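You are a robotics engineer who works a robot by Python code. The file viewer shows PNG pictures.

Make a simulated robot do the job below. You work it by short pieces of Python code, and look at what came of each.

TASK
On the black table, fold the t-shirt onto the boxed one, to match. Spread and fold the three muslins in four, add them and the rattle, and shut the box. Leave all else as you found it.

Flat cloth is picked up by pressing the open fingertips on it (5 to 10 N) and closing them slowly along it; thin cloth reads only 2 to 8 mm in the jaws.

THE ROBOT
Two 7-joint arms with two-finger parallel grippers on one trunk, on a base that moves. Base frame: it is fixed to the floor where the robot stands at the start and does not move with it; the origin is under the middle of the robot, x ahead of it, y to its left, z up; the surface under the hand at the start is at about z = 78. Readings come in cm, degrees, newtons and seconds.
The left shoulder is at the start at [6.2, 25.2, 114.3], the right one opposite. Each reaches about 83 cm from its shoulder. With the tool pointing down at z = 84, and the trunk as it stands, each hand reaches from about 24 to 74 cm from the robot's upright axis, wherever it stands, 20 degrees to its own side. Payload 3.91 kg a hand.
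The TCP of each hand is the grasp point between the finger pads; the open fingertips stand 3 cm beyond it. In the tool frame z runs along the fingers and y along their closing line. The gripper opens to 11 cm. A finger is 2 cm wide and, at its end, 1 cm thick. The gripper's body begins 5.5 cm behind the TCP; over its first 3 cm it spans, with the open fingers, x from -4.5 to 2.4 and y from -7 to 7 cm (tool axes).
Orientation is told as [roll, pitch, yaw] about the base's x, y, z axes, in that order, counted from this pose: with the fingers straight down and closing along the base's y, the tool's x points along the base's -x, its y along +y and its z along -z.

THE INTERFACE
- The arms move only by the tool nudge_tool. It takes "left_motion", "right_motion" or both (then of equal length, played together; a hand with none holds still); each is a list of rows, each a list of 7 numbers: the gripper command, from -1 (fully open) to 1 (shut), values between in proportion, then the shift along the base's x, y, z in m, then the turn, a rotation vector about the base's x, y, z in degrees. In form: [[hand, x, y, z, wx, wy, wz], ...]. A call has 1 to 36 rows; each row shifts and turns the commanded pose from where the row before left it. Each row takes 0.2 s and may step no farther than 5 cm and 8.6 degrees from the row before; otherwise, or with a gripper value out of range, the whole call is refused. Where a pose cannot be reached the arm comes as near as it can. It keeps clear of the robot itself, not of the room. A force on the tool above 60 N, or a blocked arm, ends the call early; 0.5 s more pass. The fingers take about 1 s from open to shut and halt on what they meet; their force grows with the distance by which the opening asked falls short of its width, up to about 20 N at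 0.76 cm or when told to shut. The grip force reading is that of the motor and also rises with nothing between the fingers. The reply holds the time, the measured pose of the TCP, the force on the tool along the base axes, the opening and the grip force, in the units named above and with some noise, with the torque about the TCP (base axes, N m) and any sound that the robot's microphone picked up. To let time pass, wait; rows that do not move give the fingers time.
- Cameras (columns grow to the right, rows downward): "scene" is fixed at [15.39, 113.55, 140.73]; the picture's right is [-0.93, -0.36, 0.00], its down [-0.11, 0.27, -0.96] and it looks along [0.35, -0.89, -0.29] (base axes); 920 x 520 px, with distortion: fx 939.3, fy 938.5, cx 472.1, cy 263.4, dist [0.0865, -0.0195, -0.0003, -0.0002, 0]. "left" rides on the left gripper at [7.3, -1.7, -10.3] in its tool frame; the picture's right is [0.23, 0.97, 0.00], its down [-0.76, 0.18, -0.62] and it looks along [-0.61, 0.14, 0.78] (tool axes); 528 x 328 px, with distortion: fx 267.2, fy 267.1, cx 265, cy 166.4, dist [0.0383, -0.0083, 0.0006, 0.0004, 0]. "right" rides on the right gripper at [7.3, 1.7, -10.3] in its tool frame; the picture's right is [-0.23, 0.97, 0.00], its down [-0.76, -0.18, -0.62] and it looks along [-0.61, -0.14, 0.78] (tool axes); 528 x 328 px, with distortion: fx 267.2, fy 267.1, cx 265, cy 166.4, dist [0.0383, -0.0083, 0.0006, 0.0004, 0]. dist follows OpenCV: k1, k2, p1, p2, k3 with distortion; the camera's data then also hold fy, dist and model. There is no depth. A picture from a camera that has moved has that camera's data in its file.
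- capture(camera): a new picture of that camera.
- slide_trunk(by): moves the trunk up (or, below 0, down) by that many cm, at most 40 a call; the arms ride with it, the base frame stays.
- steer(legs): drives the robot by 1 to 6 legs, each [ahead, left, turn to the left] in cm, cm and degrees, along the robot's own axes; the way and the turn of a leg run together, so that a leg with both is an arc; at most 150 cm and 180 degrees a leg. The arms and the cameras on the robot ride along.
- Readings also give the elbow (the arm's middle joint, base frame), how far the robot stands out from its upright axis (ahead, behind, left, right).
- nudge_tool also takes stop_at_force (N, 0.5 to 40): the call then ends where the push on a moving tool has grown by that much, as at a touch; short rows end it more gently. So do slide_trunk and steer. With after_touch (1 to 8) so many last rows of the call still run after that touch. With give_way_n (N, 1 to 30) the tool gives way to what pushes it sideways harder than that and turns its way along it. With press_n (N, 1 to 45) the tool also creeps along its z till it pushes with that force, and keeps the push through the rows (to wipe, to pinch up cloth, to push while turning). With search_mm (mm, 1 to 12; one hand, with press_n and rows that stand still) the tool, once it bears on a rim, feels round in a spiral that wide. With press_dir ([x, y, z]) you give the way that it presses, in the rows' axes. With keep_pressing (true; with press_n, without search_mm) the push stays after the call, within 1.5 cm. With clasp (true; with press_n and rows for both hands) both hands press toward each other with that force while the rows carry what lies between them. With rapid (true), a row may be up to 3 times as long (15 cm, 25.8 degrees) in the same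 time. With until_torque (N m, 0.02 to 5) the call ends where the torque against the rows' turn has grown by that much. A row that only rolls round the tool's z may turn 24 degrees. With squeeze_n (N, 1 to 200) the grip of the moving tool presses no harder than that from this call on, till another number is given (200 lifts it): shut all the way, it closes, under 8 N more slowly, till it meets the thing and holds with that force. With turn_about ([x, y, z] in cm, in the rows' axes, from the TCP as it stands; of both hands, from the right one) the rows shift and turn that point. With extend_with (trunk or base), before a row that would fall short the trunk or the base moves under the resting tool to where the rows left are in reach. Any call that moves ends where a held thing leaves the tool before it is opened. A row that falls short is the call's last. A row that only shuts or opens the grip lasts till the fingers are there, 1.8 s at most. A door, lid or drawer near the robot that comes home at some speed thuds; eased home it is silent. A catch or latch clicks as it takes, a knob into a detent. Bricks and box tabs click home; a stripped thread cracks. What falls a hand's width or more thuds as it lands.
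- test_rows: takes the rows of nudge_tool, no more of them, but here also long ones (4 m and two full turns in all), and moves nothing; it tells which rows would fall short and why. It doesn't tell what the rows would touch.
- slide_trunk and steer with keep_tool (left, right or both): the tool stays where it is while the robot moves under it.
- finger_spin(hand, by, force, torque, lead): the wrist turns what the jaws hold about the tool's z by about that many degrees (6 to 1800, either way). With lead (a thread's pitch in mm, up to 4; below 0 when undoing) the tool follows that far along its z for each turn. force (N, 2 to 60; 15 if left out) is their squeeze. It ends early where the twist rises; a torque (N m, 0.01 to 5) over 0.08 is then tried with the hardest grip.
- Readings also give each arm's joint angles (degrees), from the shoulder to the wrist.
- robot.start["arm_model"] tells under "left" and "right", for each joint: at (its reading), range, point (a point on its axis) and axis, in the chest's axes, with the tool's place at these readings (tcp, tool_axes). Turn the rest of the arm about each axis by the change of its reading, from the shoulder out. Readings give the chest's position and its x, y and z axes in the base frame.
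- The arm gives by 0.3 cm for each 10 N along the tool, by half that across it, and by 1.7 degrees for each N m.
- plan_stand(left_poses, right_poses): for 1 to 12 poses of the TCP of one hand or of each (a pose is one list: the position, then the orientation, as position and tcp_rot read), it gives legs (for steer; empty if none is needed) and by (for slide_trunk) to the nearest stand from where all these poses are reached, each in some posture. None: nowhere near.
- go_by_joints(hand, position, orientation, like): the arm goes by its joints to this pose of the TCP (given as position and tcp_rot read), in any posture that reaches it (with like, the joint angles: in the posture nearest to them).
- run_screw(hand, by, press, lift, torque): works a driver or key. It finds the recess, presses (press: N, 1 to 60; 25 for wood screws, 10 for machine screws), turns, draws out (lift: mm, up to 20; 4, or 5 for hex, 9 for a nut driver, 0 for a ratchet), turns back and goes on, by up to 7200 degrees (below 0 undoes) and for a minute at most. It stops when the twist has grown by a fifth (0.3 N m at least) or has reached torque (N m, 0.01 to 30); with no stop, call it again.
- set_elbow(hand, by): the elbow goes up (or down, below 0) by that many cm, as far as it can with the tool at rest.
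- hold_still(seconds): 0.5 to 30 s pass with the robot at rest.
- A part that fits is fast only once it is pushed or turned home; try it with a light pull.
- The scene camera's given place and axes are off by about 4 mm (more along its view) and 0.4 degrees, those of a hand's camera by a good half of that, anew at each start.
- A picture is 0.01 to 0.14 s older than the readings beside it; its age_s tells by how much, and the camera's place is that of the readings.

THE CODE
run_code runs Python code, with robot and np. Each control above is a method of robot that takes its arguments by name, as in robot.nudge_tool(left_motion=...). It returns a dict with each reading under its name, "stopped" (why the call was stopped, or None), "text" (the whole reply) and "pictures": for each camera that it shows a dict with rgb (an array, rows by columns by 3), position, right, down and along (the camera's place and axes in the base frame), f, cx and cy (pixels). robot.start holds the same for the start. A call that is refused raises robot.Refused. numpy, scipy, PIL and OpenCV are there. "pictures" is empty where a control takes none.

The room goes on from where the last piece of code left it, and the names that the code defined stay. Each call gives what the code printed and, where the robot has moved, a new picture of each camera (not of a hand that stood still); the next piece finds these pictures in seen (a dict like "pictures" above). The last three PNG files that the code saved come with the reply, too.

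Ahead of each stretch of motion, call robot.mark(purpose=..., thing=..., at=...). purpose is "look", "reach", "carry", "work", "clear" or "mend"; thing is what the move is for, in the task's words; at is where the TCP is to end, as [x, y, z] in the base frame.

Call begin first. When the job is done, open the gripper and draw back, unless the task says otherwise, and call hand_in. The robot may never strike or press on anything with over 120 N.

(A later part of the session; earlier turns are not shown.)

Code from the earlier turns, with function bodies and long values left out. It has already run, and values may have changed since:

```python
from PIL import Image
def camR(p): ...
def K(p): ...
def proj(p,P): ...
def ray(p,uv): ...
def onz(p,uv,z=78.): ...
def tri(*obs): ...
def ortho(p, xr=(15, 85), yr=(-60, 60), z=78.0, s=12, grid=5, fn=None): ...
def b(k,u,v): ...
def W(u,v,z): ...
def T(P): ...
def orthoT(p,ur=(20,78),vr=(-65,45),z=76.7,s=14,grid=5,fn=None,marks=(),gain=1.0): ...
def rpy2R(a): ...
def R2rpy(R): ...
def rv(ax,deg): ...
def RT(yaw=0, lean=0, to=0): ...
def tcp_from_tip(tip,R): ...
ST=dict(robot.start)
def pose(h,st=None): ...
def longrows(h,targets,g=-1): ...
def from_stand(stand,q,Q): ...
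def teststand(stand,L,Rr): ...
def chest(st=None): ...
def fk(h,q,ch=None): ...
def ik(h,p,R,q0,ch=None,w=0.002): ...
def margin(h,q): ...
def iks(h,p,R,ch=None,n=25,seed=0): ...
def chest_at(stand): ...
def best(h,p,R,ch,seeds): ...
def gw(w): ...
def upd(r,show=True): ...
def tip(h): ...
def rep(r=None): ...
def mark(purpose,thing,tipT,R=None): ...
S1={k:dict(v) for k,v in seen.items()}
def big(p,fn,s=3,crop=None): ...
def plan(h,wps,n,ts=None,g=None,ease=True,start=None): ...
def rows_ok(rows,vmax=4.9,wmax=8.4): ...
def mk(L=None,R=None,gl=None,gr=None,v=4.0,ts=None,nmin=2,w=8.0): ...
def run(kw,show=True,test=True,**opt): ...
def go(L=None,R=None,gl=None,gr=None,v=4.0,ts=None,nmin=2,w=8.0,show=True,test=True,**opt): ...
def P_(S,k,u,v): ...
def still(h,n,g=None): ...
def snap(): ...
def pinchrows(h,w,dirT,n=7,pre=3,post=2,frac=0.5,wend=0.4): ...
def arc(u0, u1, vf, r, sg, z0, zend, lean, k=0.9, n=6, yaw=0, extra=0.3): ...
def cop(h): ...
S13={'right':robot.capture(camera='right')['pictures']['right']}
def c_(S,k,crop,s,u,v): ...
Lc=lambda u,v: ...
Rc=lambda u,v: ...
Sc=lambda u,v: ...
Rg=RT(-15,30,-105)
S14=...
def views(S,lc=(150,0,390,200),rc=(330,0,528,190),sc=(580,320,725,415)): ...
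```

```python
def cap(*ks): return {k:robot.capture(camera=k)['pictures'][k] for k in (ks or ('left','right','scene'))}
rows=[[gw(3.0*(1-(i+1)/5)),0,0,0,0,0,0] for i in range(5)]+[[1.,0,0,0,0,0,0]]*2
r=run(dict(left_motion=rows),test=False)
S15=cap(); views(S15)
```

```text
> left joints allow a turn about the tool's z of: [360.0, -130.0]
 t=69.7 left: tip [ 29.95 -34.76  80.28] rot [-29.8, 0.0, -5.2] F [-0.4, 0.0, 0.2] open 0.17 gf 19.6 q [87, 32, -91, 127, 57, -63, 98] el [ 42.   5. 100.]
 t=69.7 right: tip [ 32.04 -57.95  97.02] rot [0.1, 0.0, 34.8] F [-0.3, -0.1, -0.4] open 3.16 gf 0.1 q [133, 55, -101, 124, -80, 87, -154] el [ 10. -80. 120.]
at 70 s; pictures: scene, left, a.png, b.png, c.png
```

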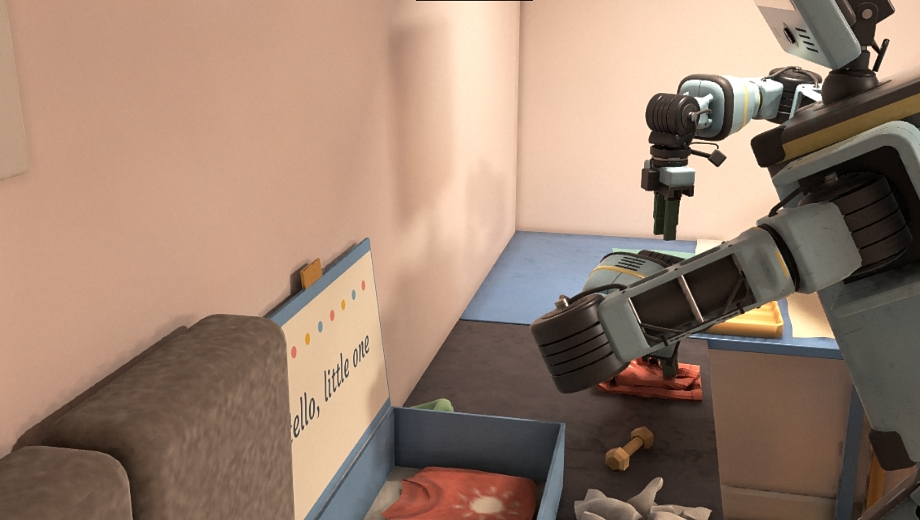

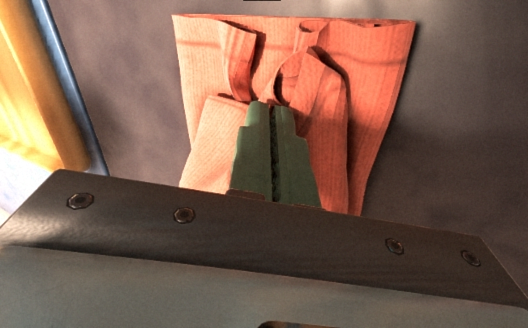

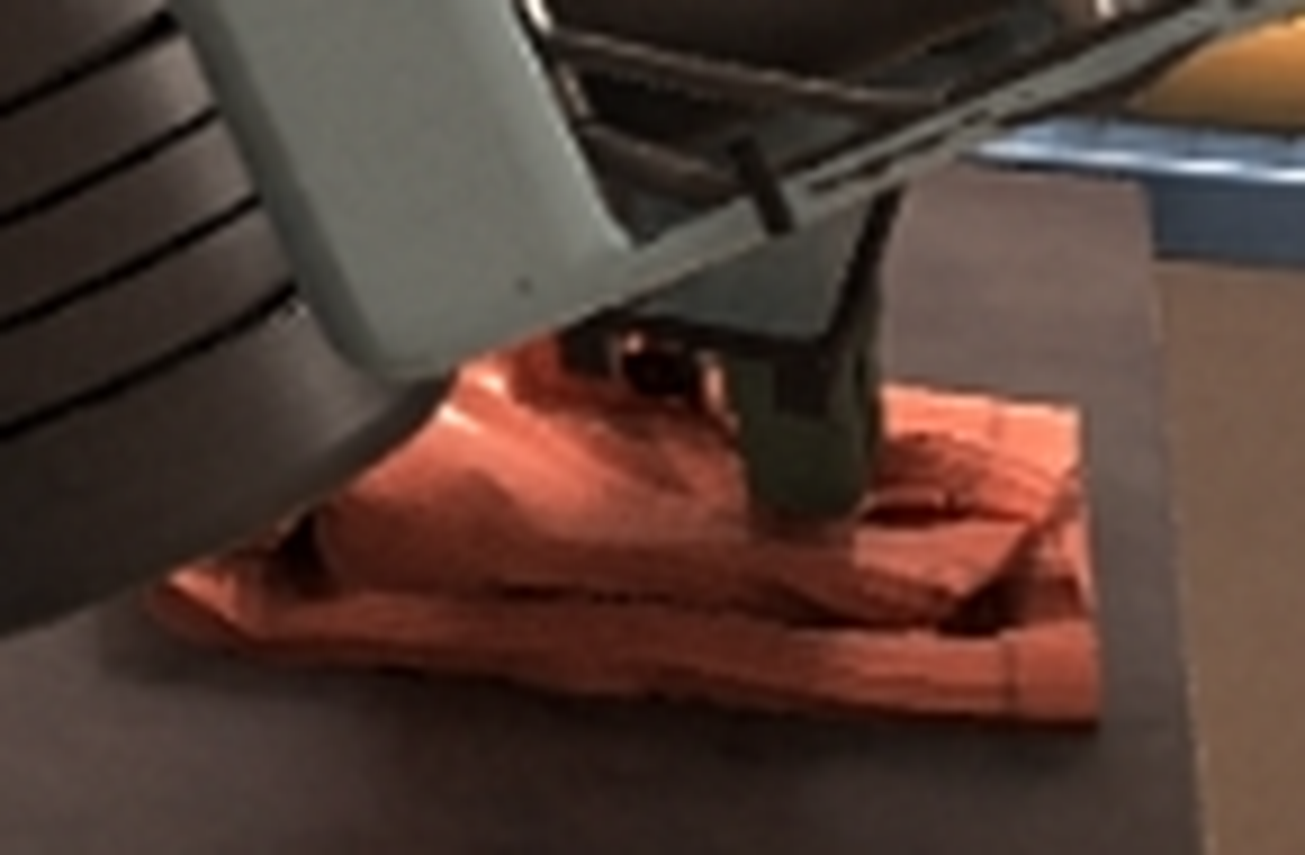

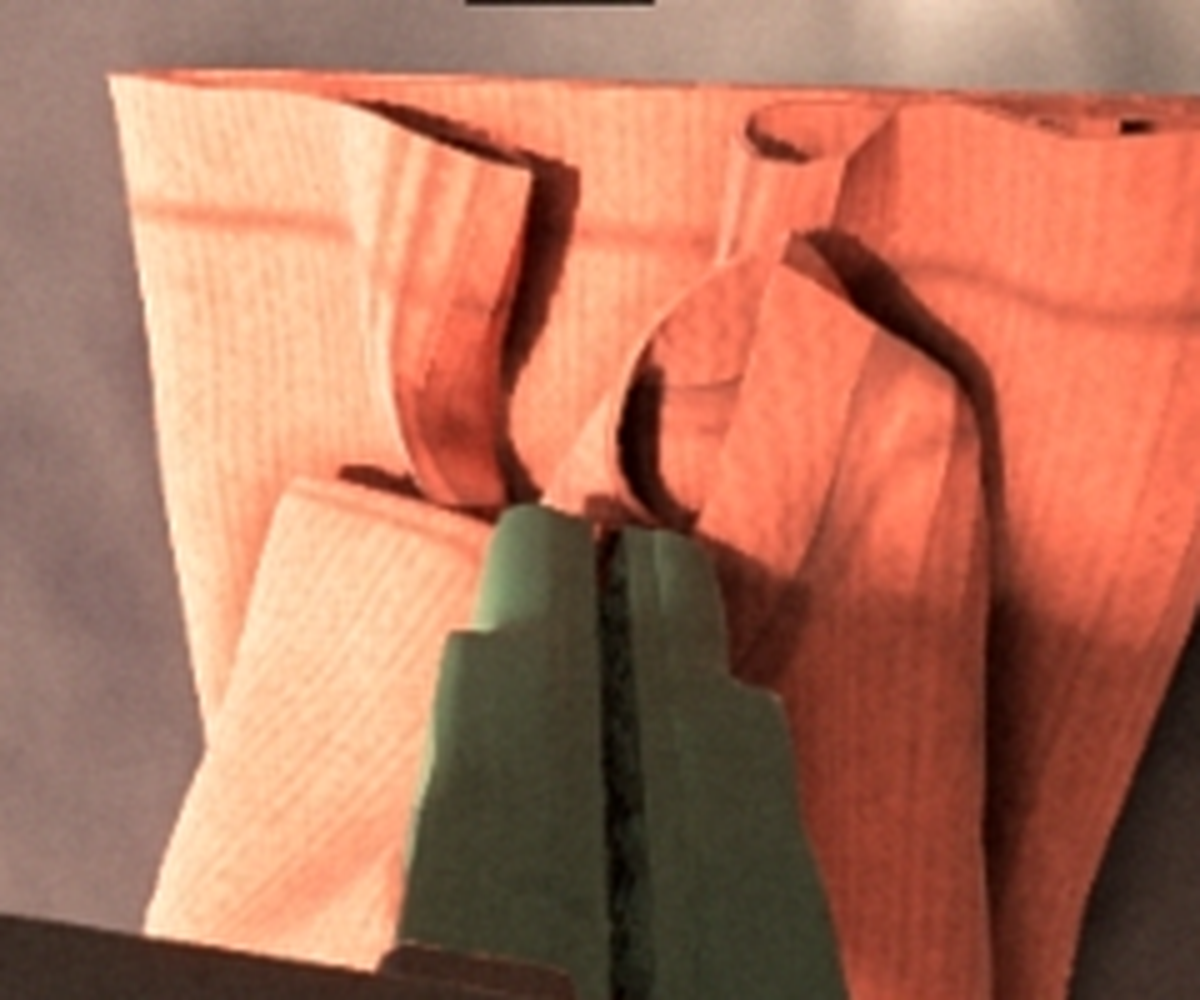

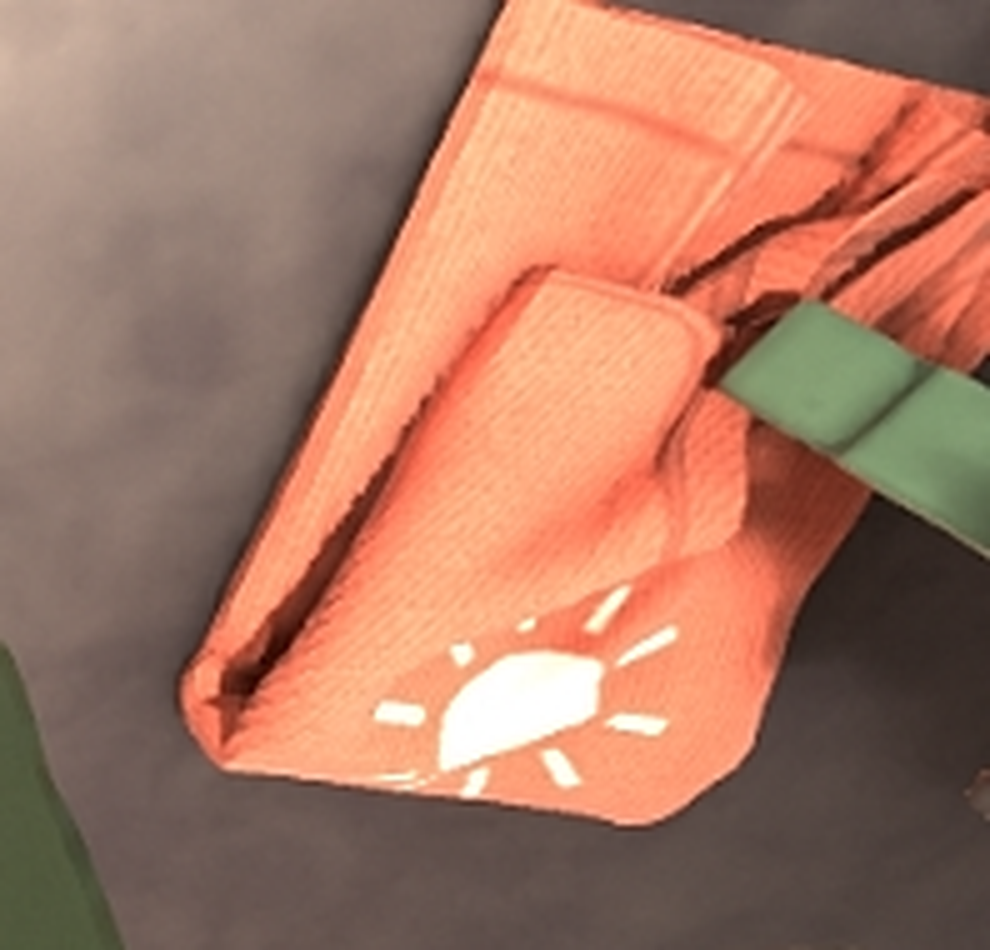

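```python
mark('mend','t-shirt',(26.3,-41,80.6),RT(8,25,-82))
r=go(L=[((28.6,-37,81.6),RT(-6,28,-96)),((26.3,-41,80.8),RT(8,25,-82))],nmin=10)
S16=cap(); views(S16,lc=(130,0,430,220))
```

```text
> left joints allow a turn about the tool's z of: [200.0, -90.0]
 t=72.1 left: tip [ 26.27 -40.93  80.82] rot [-24.8, -0.3, 18.2] F [0.0, 0.1, -0.1] open 0.17 gf 20.1 q [83, 12, -90, 124, 42, -83, 132] el [40. -5. 96.]
 t=72.1 right: tip [ 32.04 -57.95  97.03] rot [0.1, 0.0, 34.8] F [-0.3, -0.1, -0.4] open 3.16 gf 0.0 q [133, 55, -101, 124, -80, 87, -154] el [ 10. -80. 120.]
at 72 s; pictures: scene, left, a.png, b.png, c.png
```

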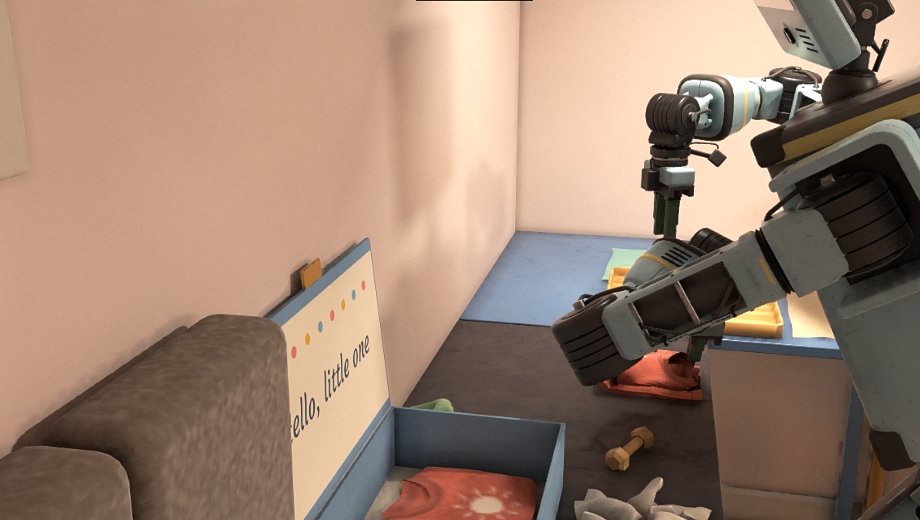

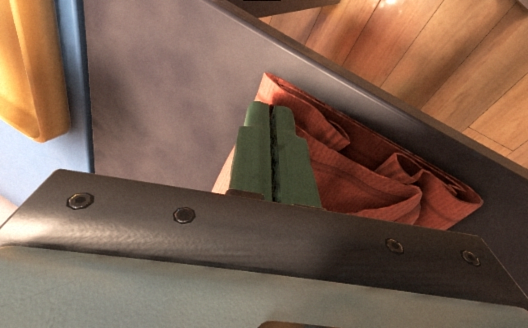

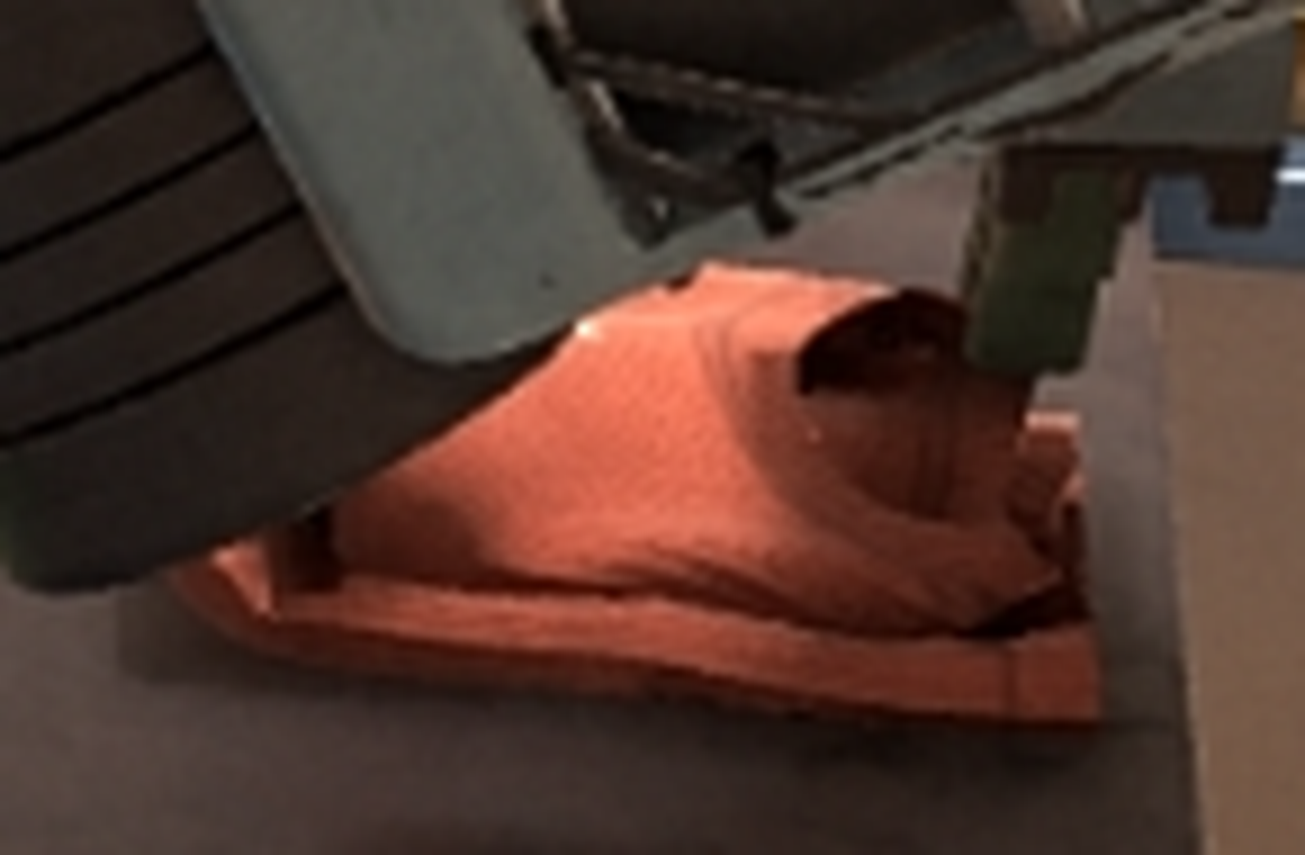

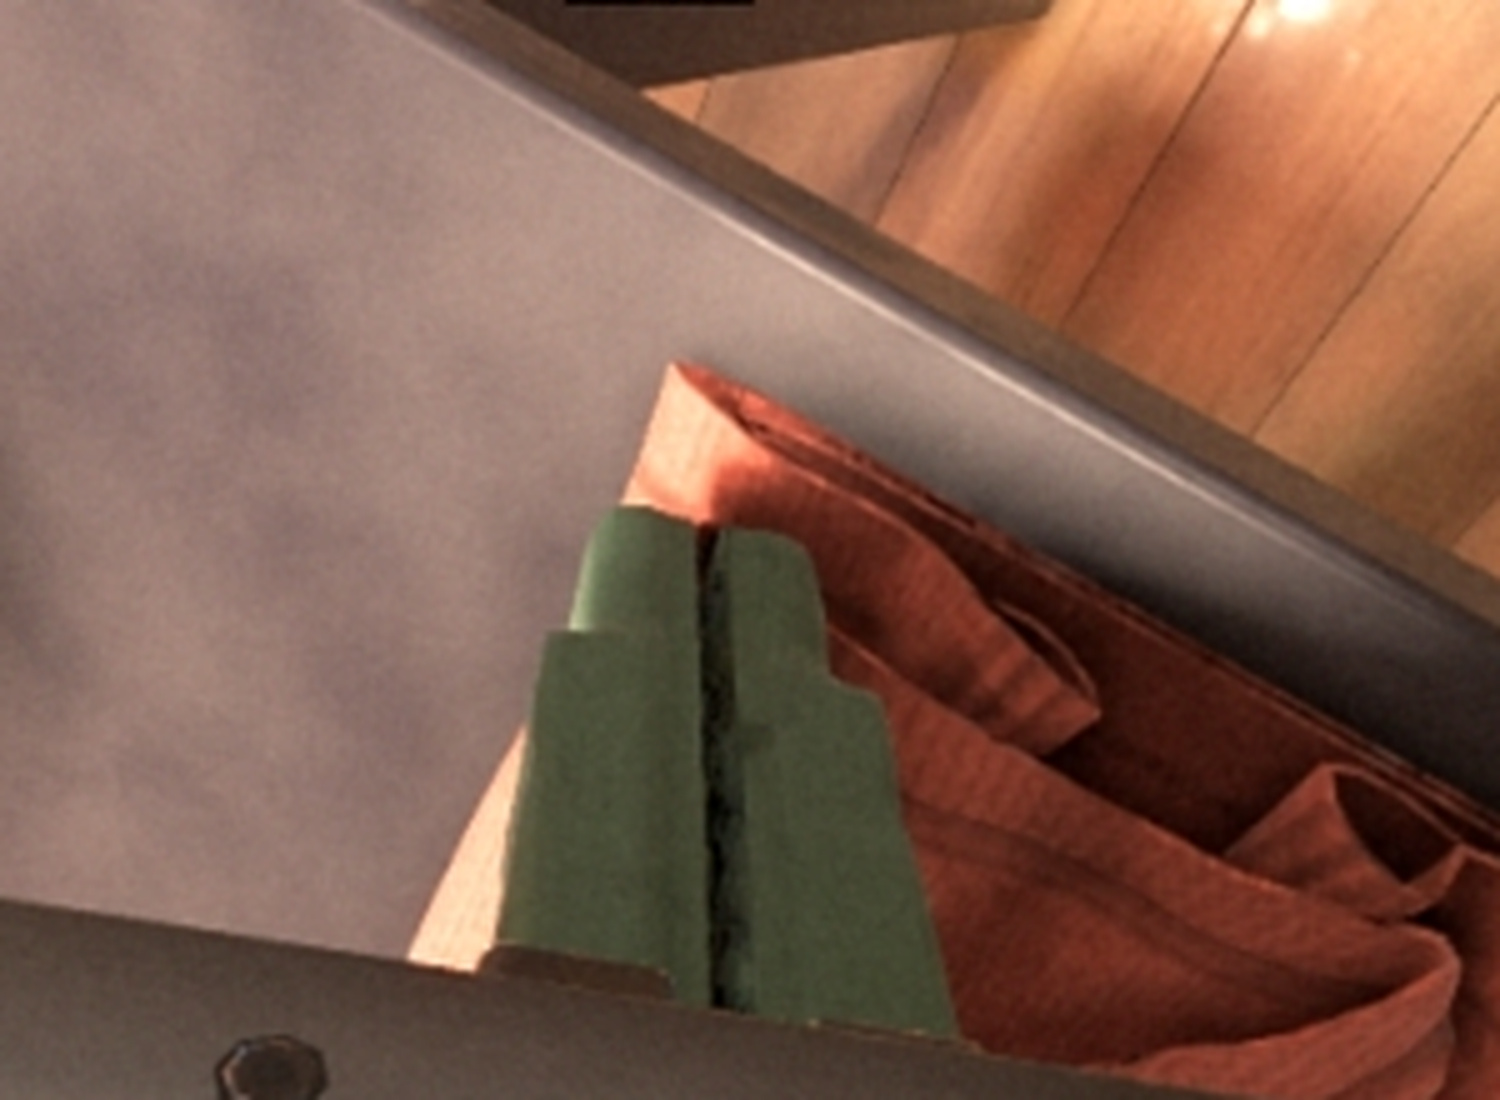

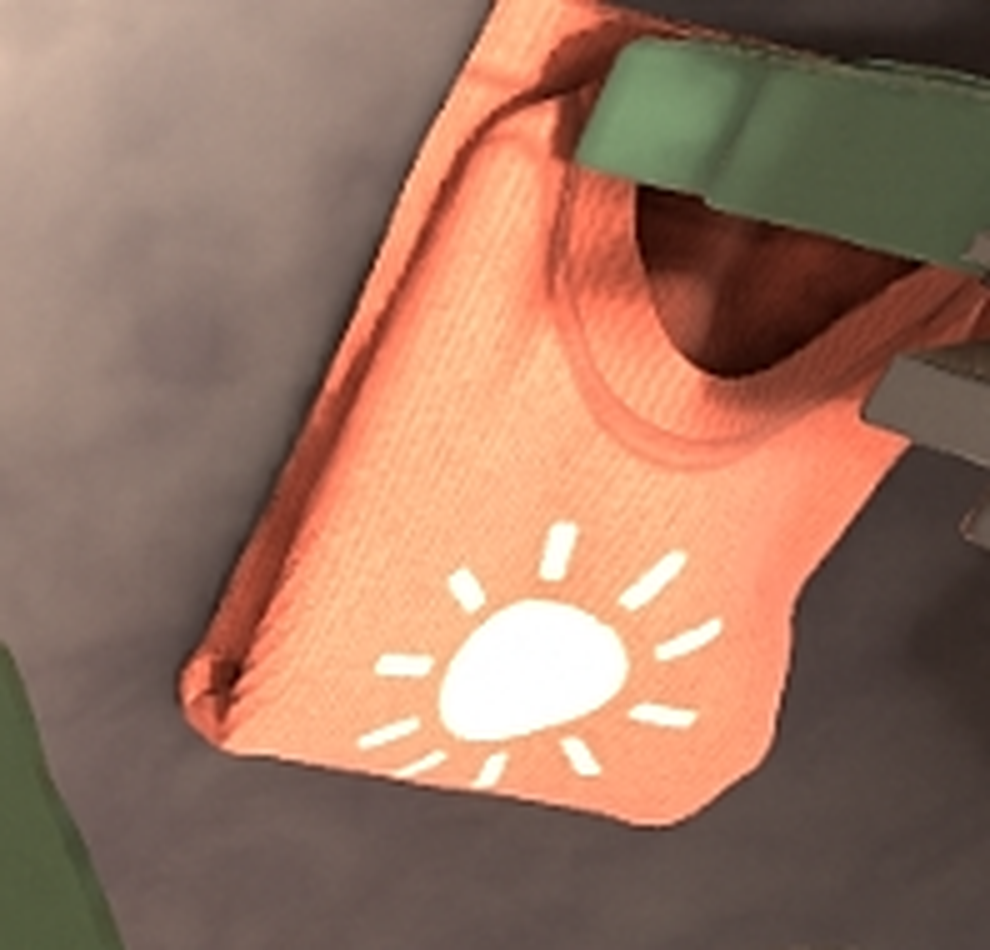

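```python
mark('clear','t-shirt',(27.5,-37,91),RT(0))
L=[((25.8,-41.2,80.3),RT(8,25,-82)),((25.8,-41.0,80.5),RT(8,25,-82)),((25.9,-40.2,83),RT(6,20,-84)),((27.5,-37,91),RT(0))]
r=go(L=L,ts=[0.2,0.42,0.62,1],nmin=12,gl=[(0,0),(0.25,0),(0.45,2.0),(0.65,2.0),(1,6.0)])
S17=cap(); views(S17,lc=(130,0,430,220))
```

```text
> left joints allow a turn about the tool's z of: [300.0, -40.0]
 t=75.2 left: tip [ 27.54 -36.95  91.  ] rot [-0.1, -0.1, 10.1] F [0.1, 0.4, 0.3] open 5.98 gf 0.1 q [106, 5, -84, 117, 82, -99, 128] el [ 44. -11. 108.]
 t=75.2 right: tip [ 32.03 -57.94  96.96] rot [0.2, 0.0, 34.8] F [-0.2, -0.3, -0.8] open 3.16 gf 0.0 q [133, 55, -101, 124, -80, 87, -154] el [ 10. -80. 120.]
at 75 s; pictures: scene, left, a.png, b.png, c.png
```

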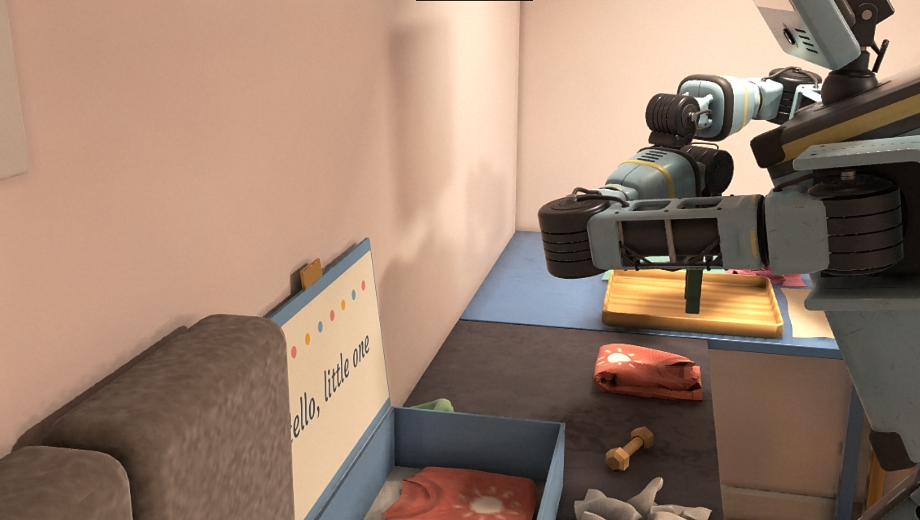

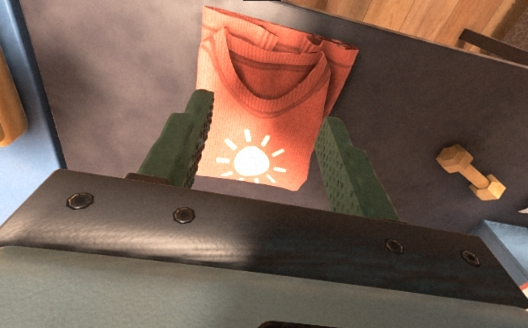

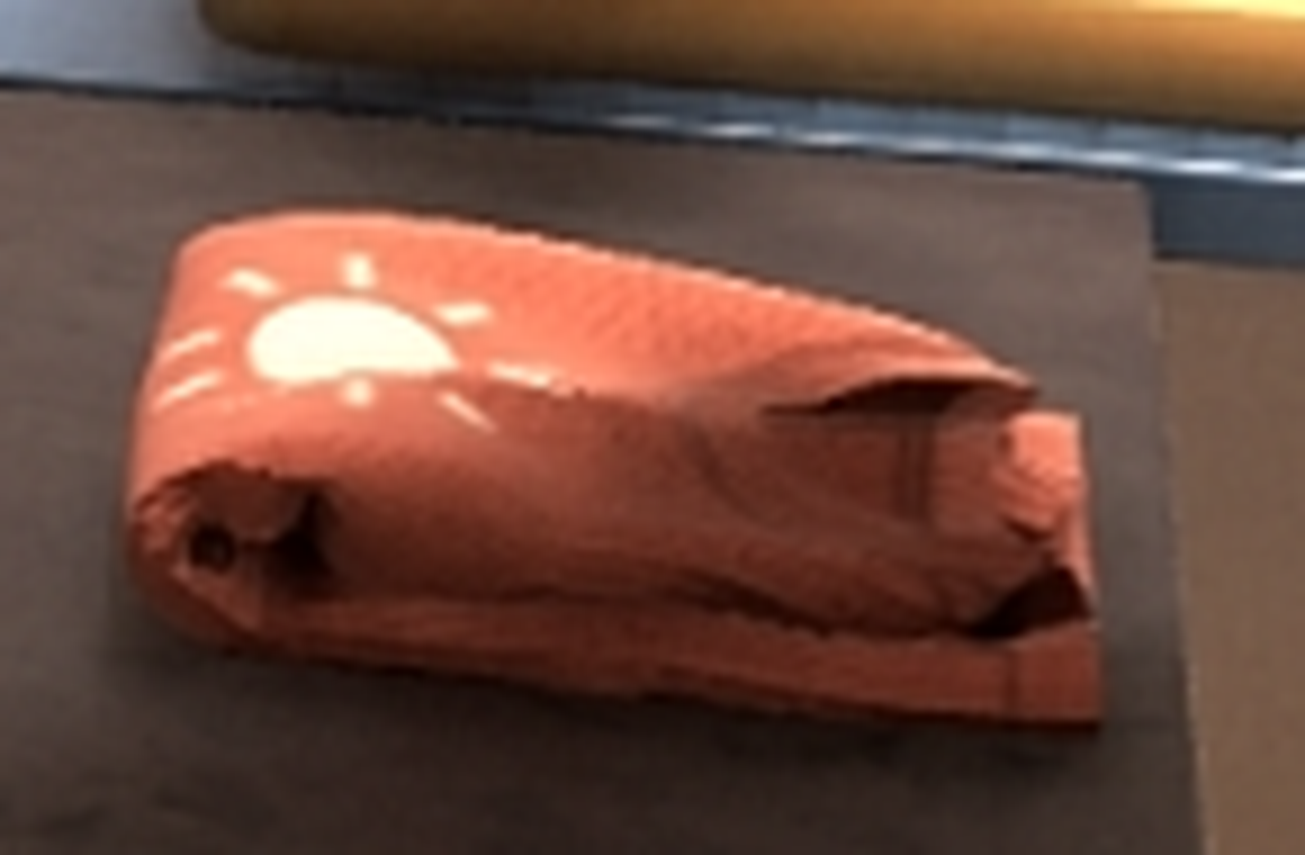

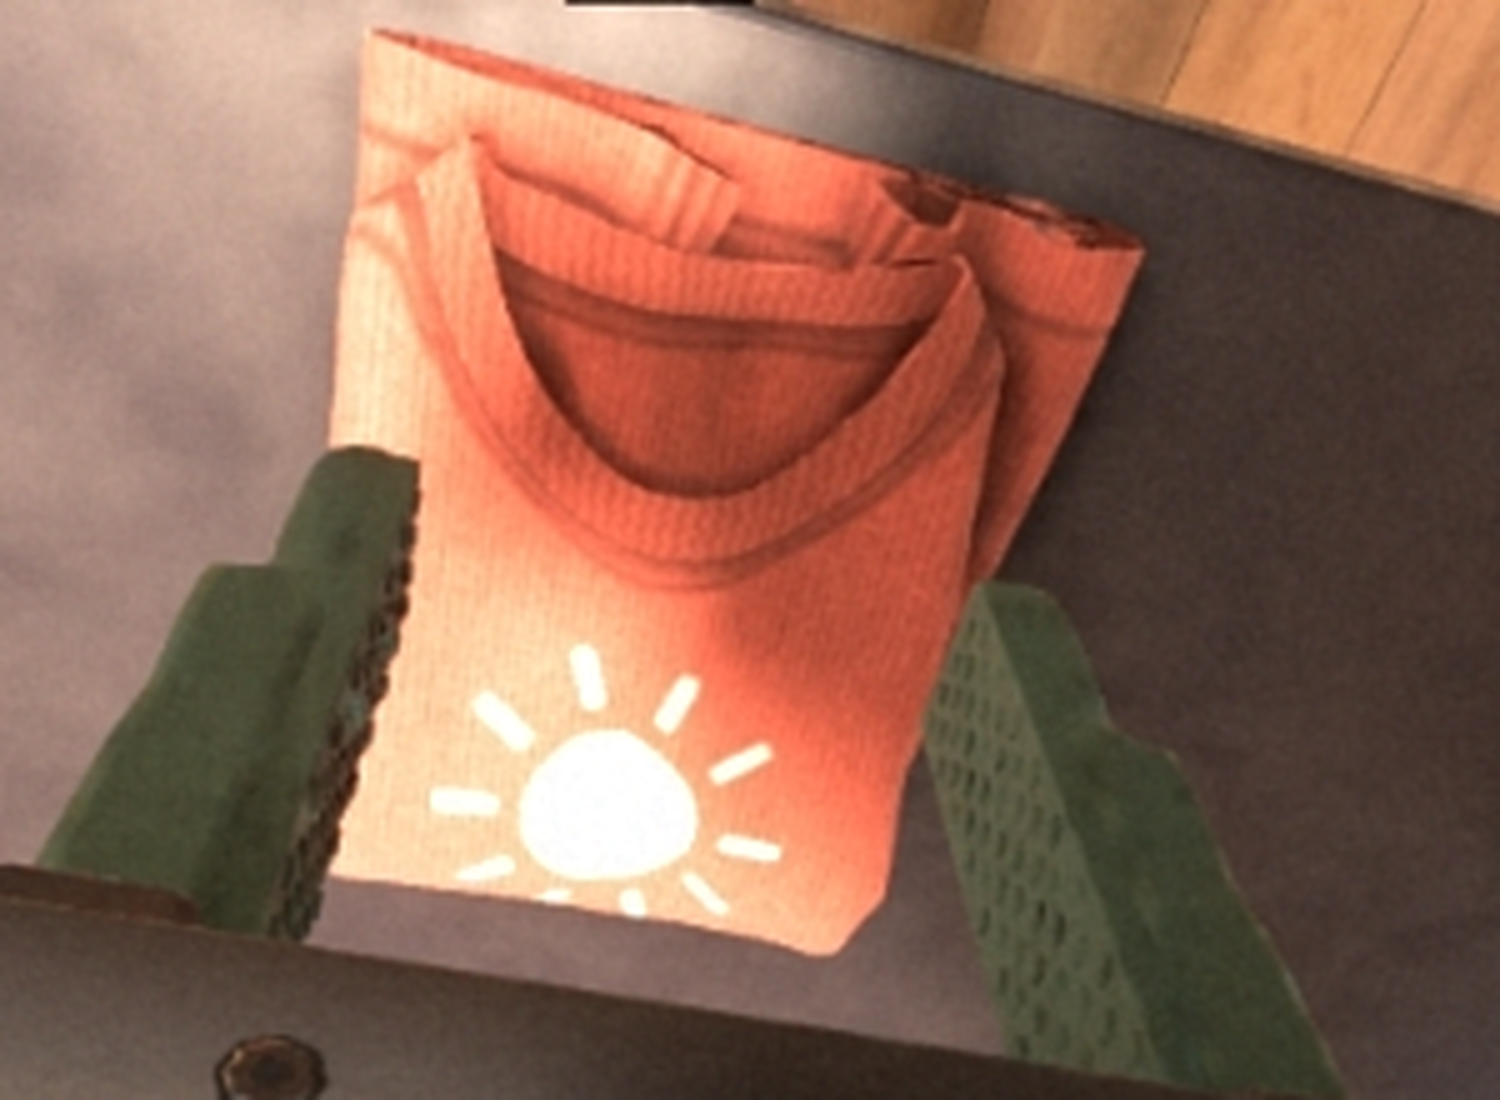

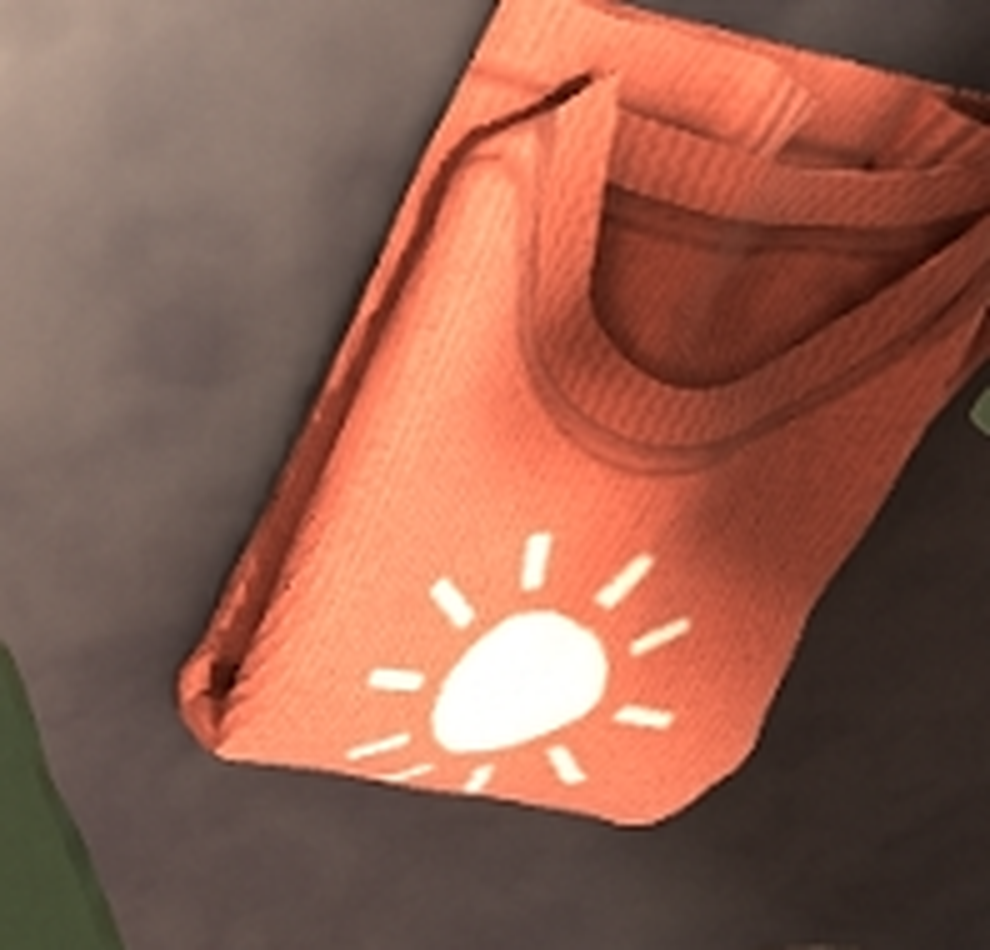

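```python
a=orthoT(S17['left'],ur=(22,46),vr=(-47,-25),z=80.3,s=34,grid=2)
b_=orthoT(S1['left'],ur=(43,67),vr=(-1,21),z=79.8,s=34,grid=2)
Image.fromarray(np.hstack([a,b_])).save('a.png')
Lc=lambda u,v:c_(S17,'left',(130,0),5,u,v); Rc=lambda u,v:c_(S17,'right',(330,0),5,u,v)
for n,o in {'sun':[Lc(608,805),Rc(520,682)],'Rcollar':[Lc(472,137),Rc(617,70)],'neck':[Lc(690,495),Rc(700,385)],'ray':[Lc(465,800),Rc(397,680)]}.items():
    X,e=tri(*o); print(n,T(X).round(2),np.round(e,2))
# boxed shirt, from the two left pictures and the first right picture
print('sun',T(tri(c_(S1,'left',(0,0),3,1019,277),b('right',1145,181))[0]))
print('collar L',T(tri(c_(S1,'left',(0,0),3,927,446),b('left',466,465))[0]),T(tri(c_(S1,'left',(0,0),3,927,446),b('right',1100,363))[0]))
big(S1['scene'],'b.png',s=8,crop=(370,440,570,520))
```

```text
sun [ 37.39 -36.07  82.18] [0.35 0.35]
Rcollar [ 25.69 -40.75  80.46] [0.07 0.07]
neck [ 30.45 -36.01  81.47] [0.2 0.2]
ray [ 37.89 -39.    82.25] [0.34 0.34]
sun [ 38.92485677   2.84791656 108.81151765]
collar L [63.69628097  6.05913897 79.15888121] [74.3194429   8.49216055 64.21457607]
at 75 s; pictures: a.png, b.png
```

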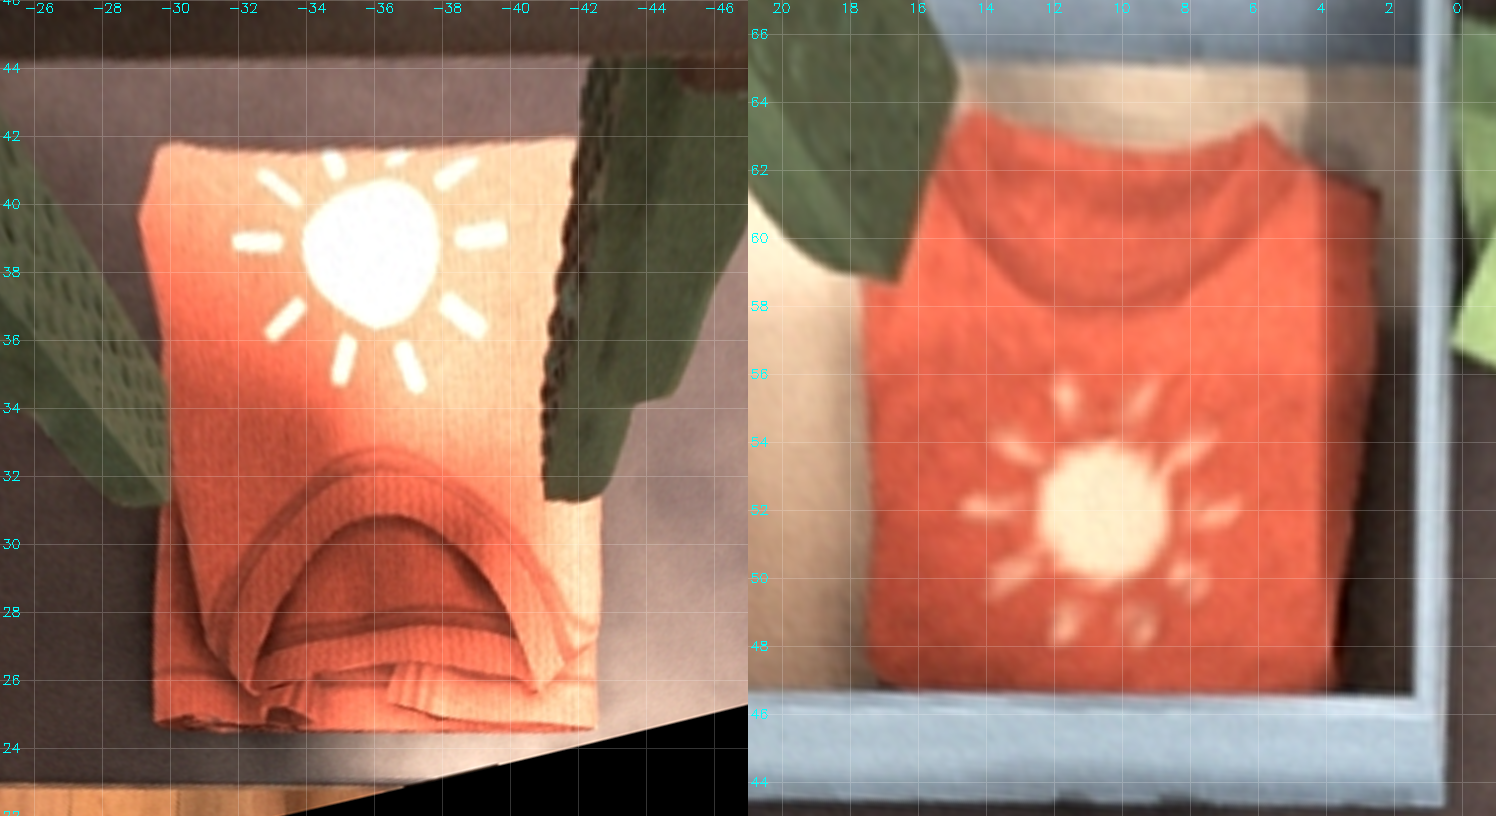

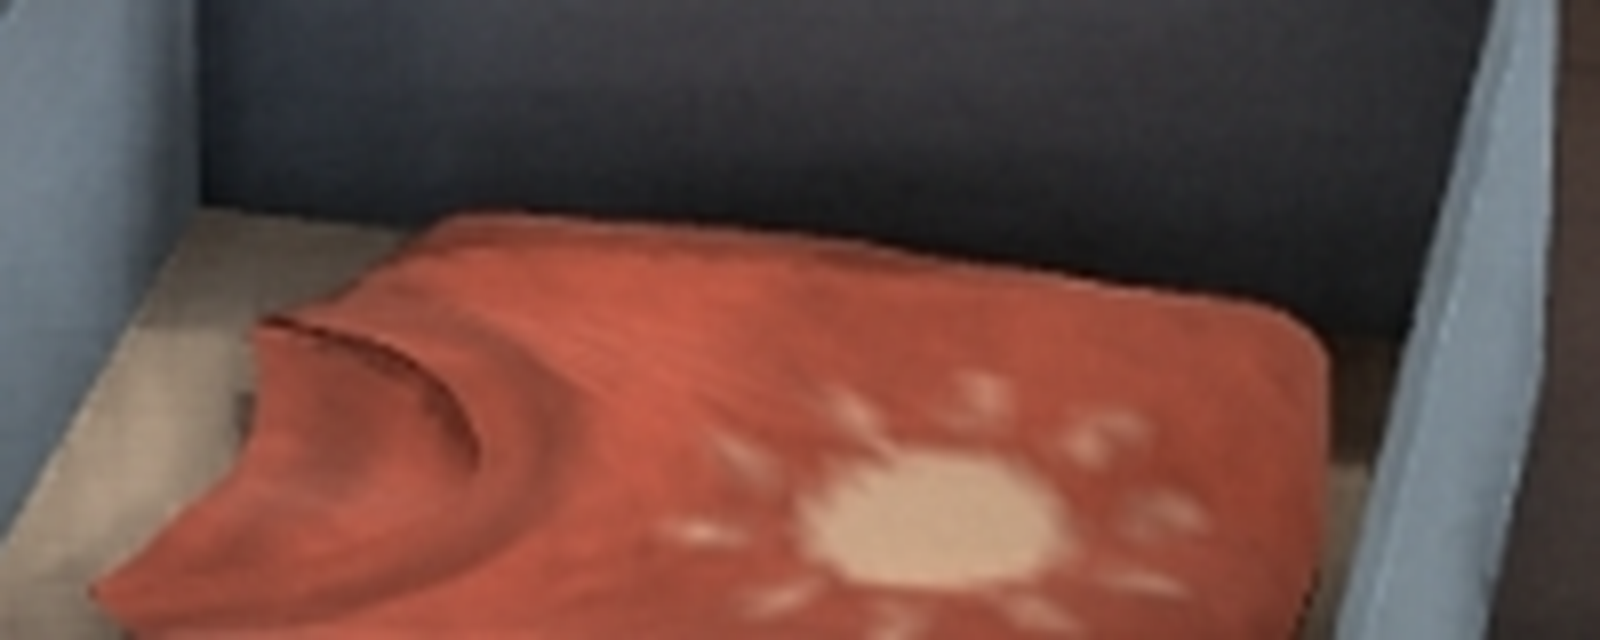

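```python
Rg=RT(-90)
mark('reach','t-shirt',(36.3,-35.7,78.6),Rg)
r=go(L=[((35.5,-35.7,88),RT(-75)),((37.2,-35.7,84),Rg),((37.1,-35.7,82.2),Rg),((36.4,-35.7,79.8),Rg)],gl=5.0,ts=[0.45,0.68,0.8,1],nmin=18)
print(ST['left_moment'])
r=run(dict(left_motion=still('left',7)),press_n=9,test=False); print(ST['left_moment'],cop('left'))
S18=cap(); views(S18,lc=(60,0,420,220))
```

```text
> left joints allow a turn about the tool's z of: [190.0, -170.0]
 t=80.4 left: tip [ 36.45 -35.74  79.79] rot [0.0, 0.1, -80.1] F [0.0, -0.1, 0.4] open 4.98 gf 0.1 q [100, 13, -95, 105, 73, -86, 20] el [ 44.  -6. 105.]
 t=80.4 right: tip [ 32.04 -57.95  97.02] rot [0.1, 0.0, 34.8] F [-0.2, -0.1, -0.5] open 3.16 gf 0.1 q [133, 55, -101, 124, -80, 87, -154] el [ 10. -80. 120.]
[0.02, -0.02, 0.0]
  > left joints allow a turn about the tool's z of: [190.0, -170.0]
 t=82.2 left: tip [ 36.44 -35.76  78.64] rot [0.2, 0.0, -80.2] F [-0.1, -0.2, 6.4] open 4.98 gf 0.1 q [99, 13, -96, 104, 71, -85, 20] el [ 44.  -6. 104.]
 t=82.2 right: tip [ 32.01 -57.93  97.03] rot [0.1, 0.0, 34.8] F [-0.2, -0.2, -0.5] open 3.16 gf 0.1 q [133, 55, -101, 124, -80, 87, -154] el [ 10. -80. 120.]
[0.04, -0.06, 0.01] (array([1.08, 0.54]), array([-0.1, -0.2,  6.4]), array([ 3.4, -6.9,  1. ]))
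at 82 s; pictures: scene, left, a.png, b.png, c.png
```

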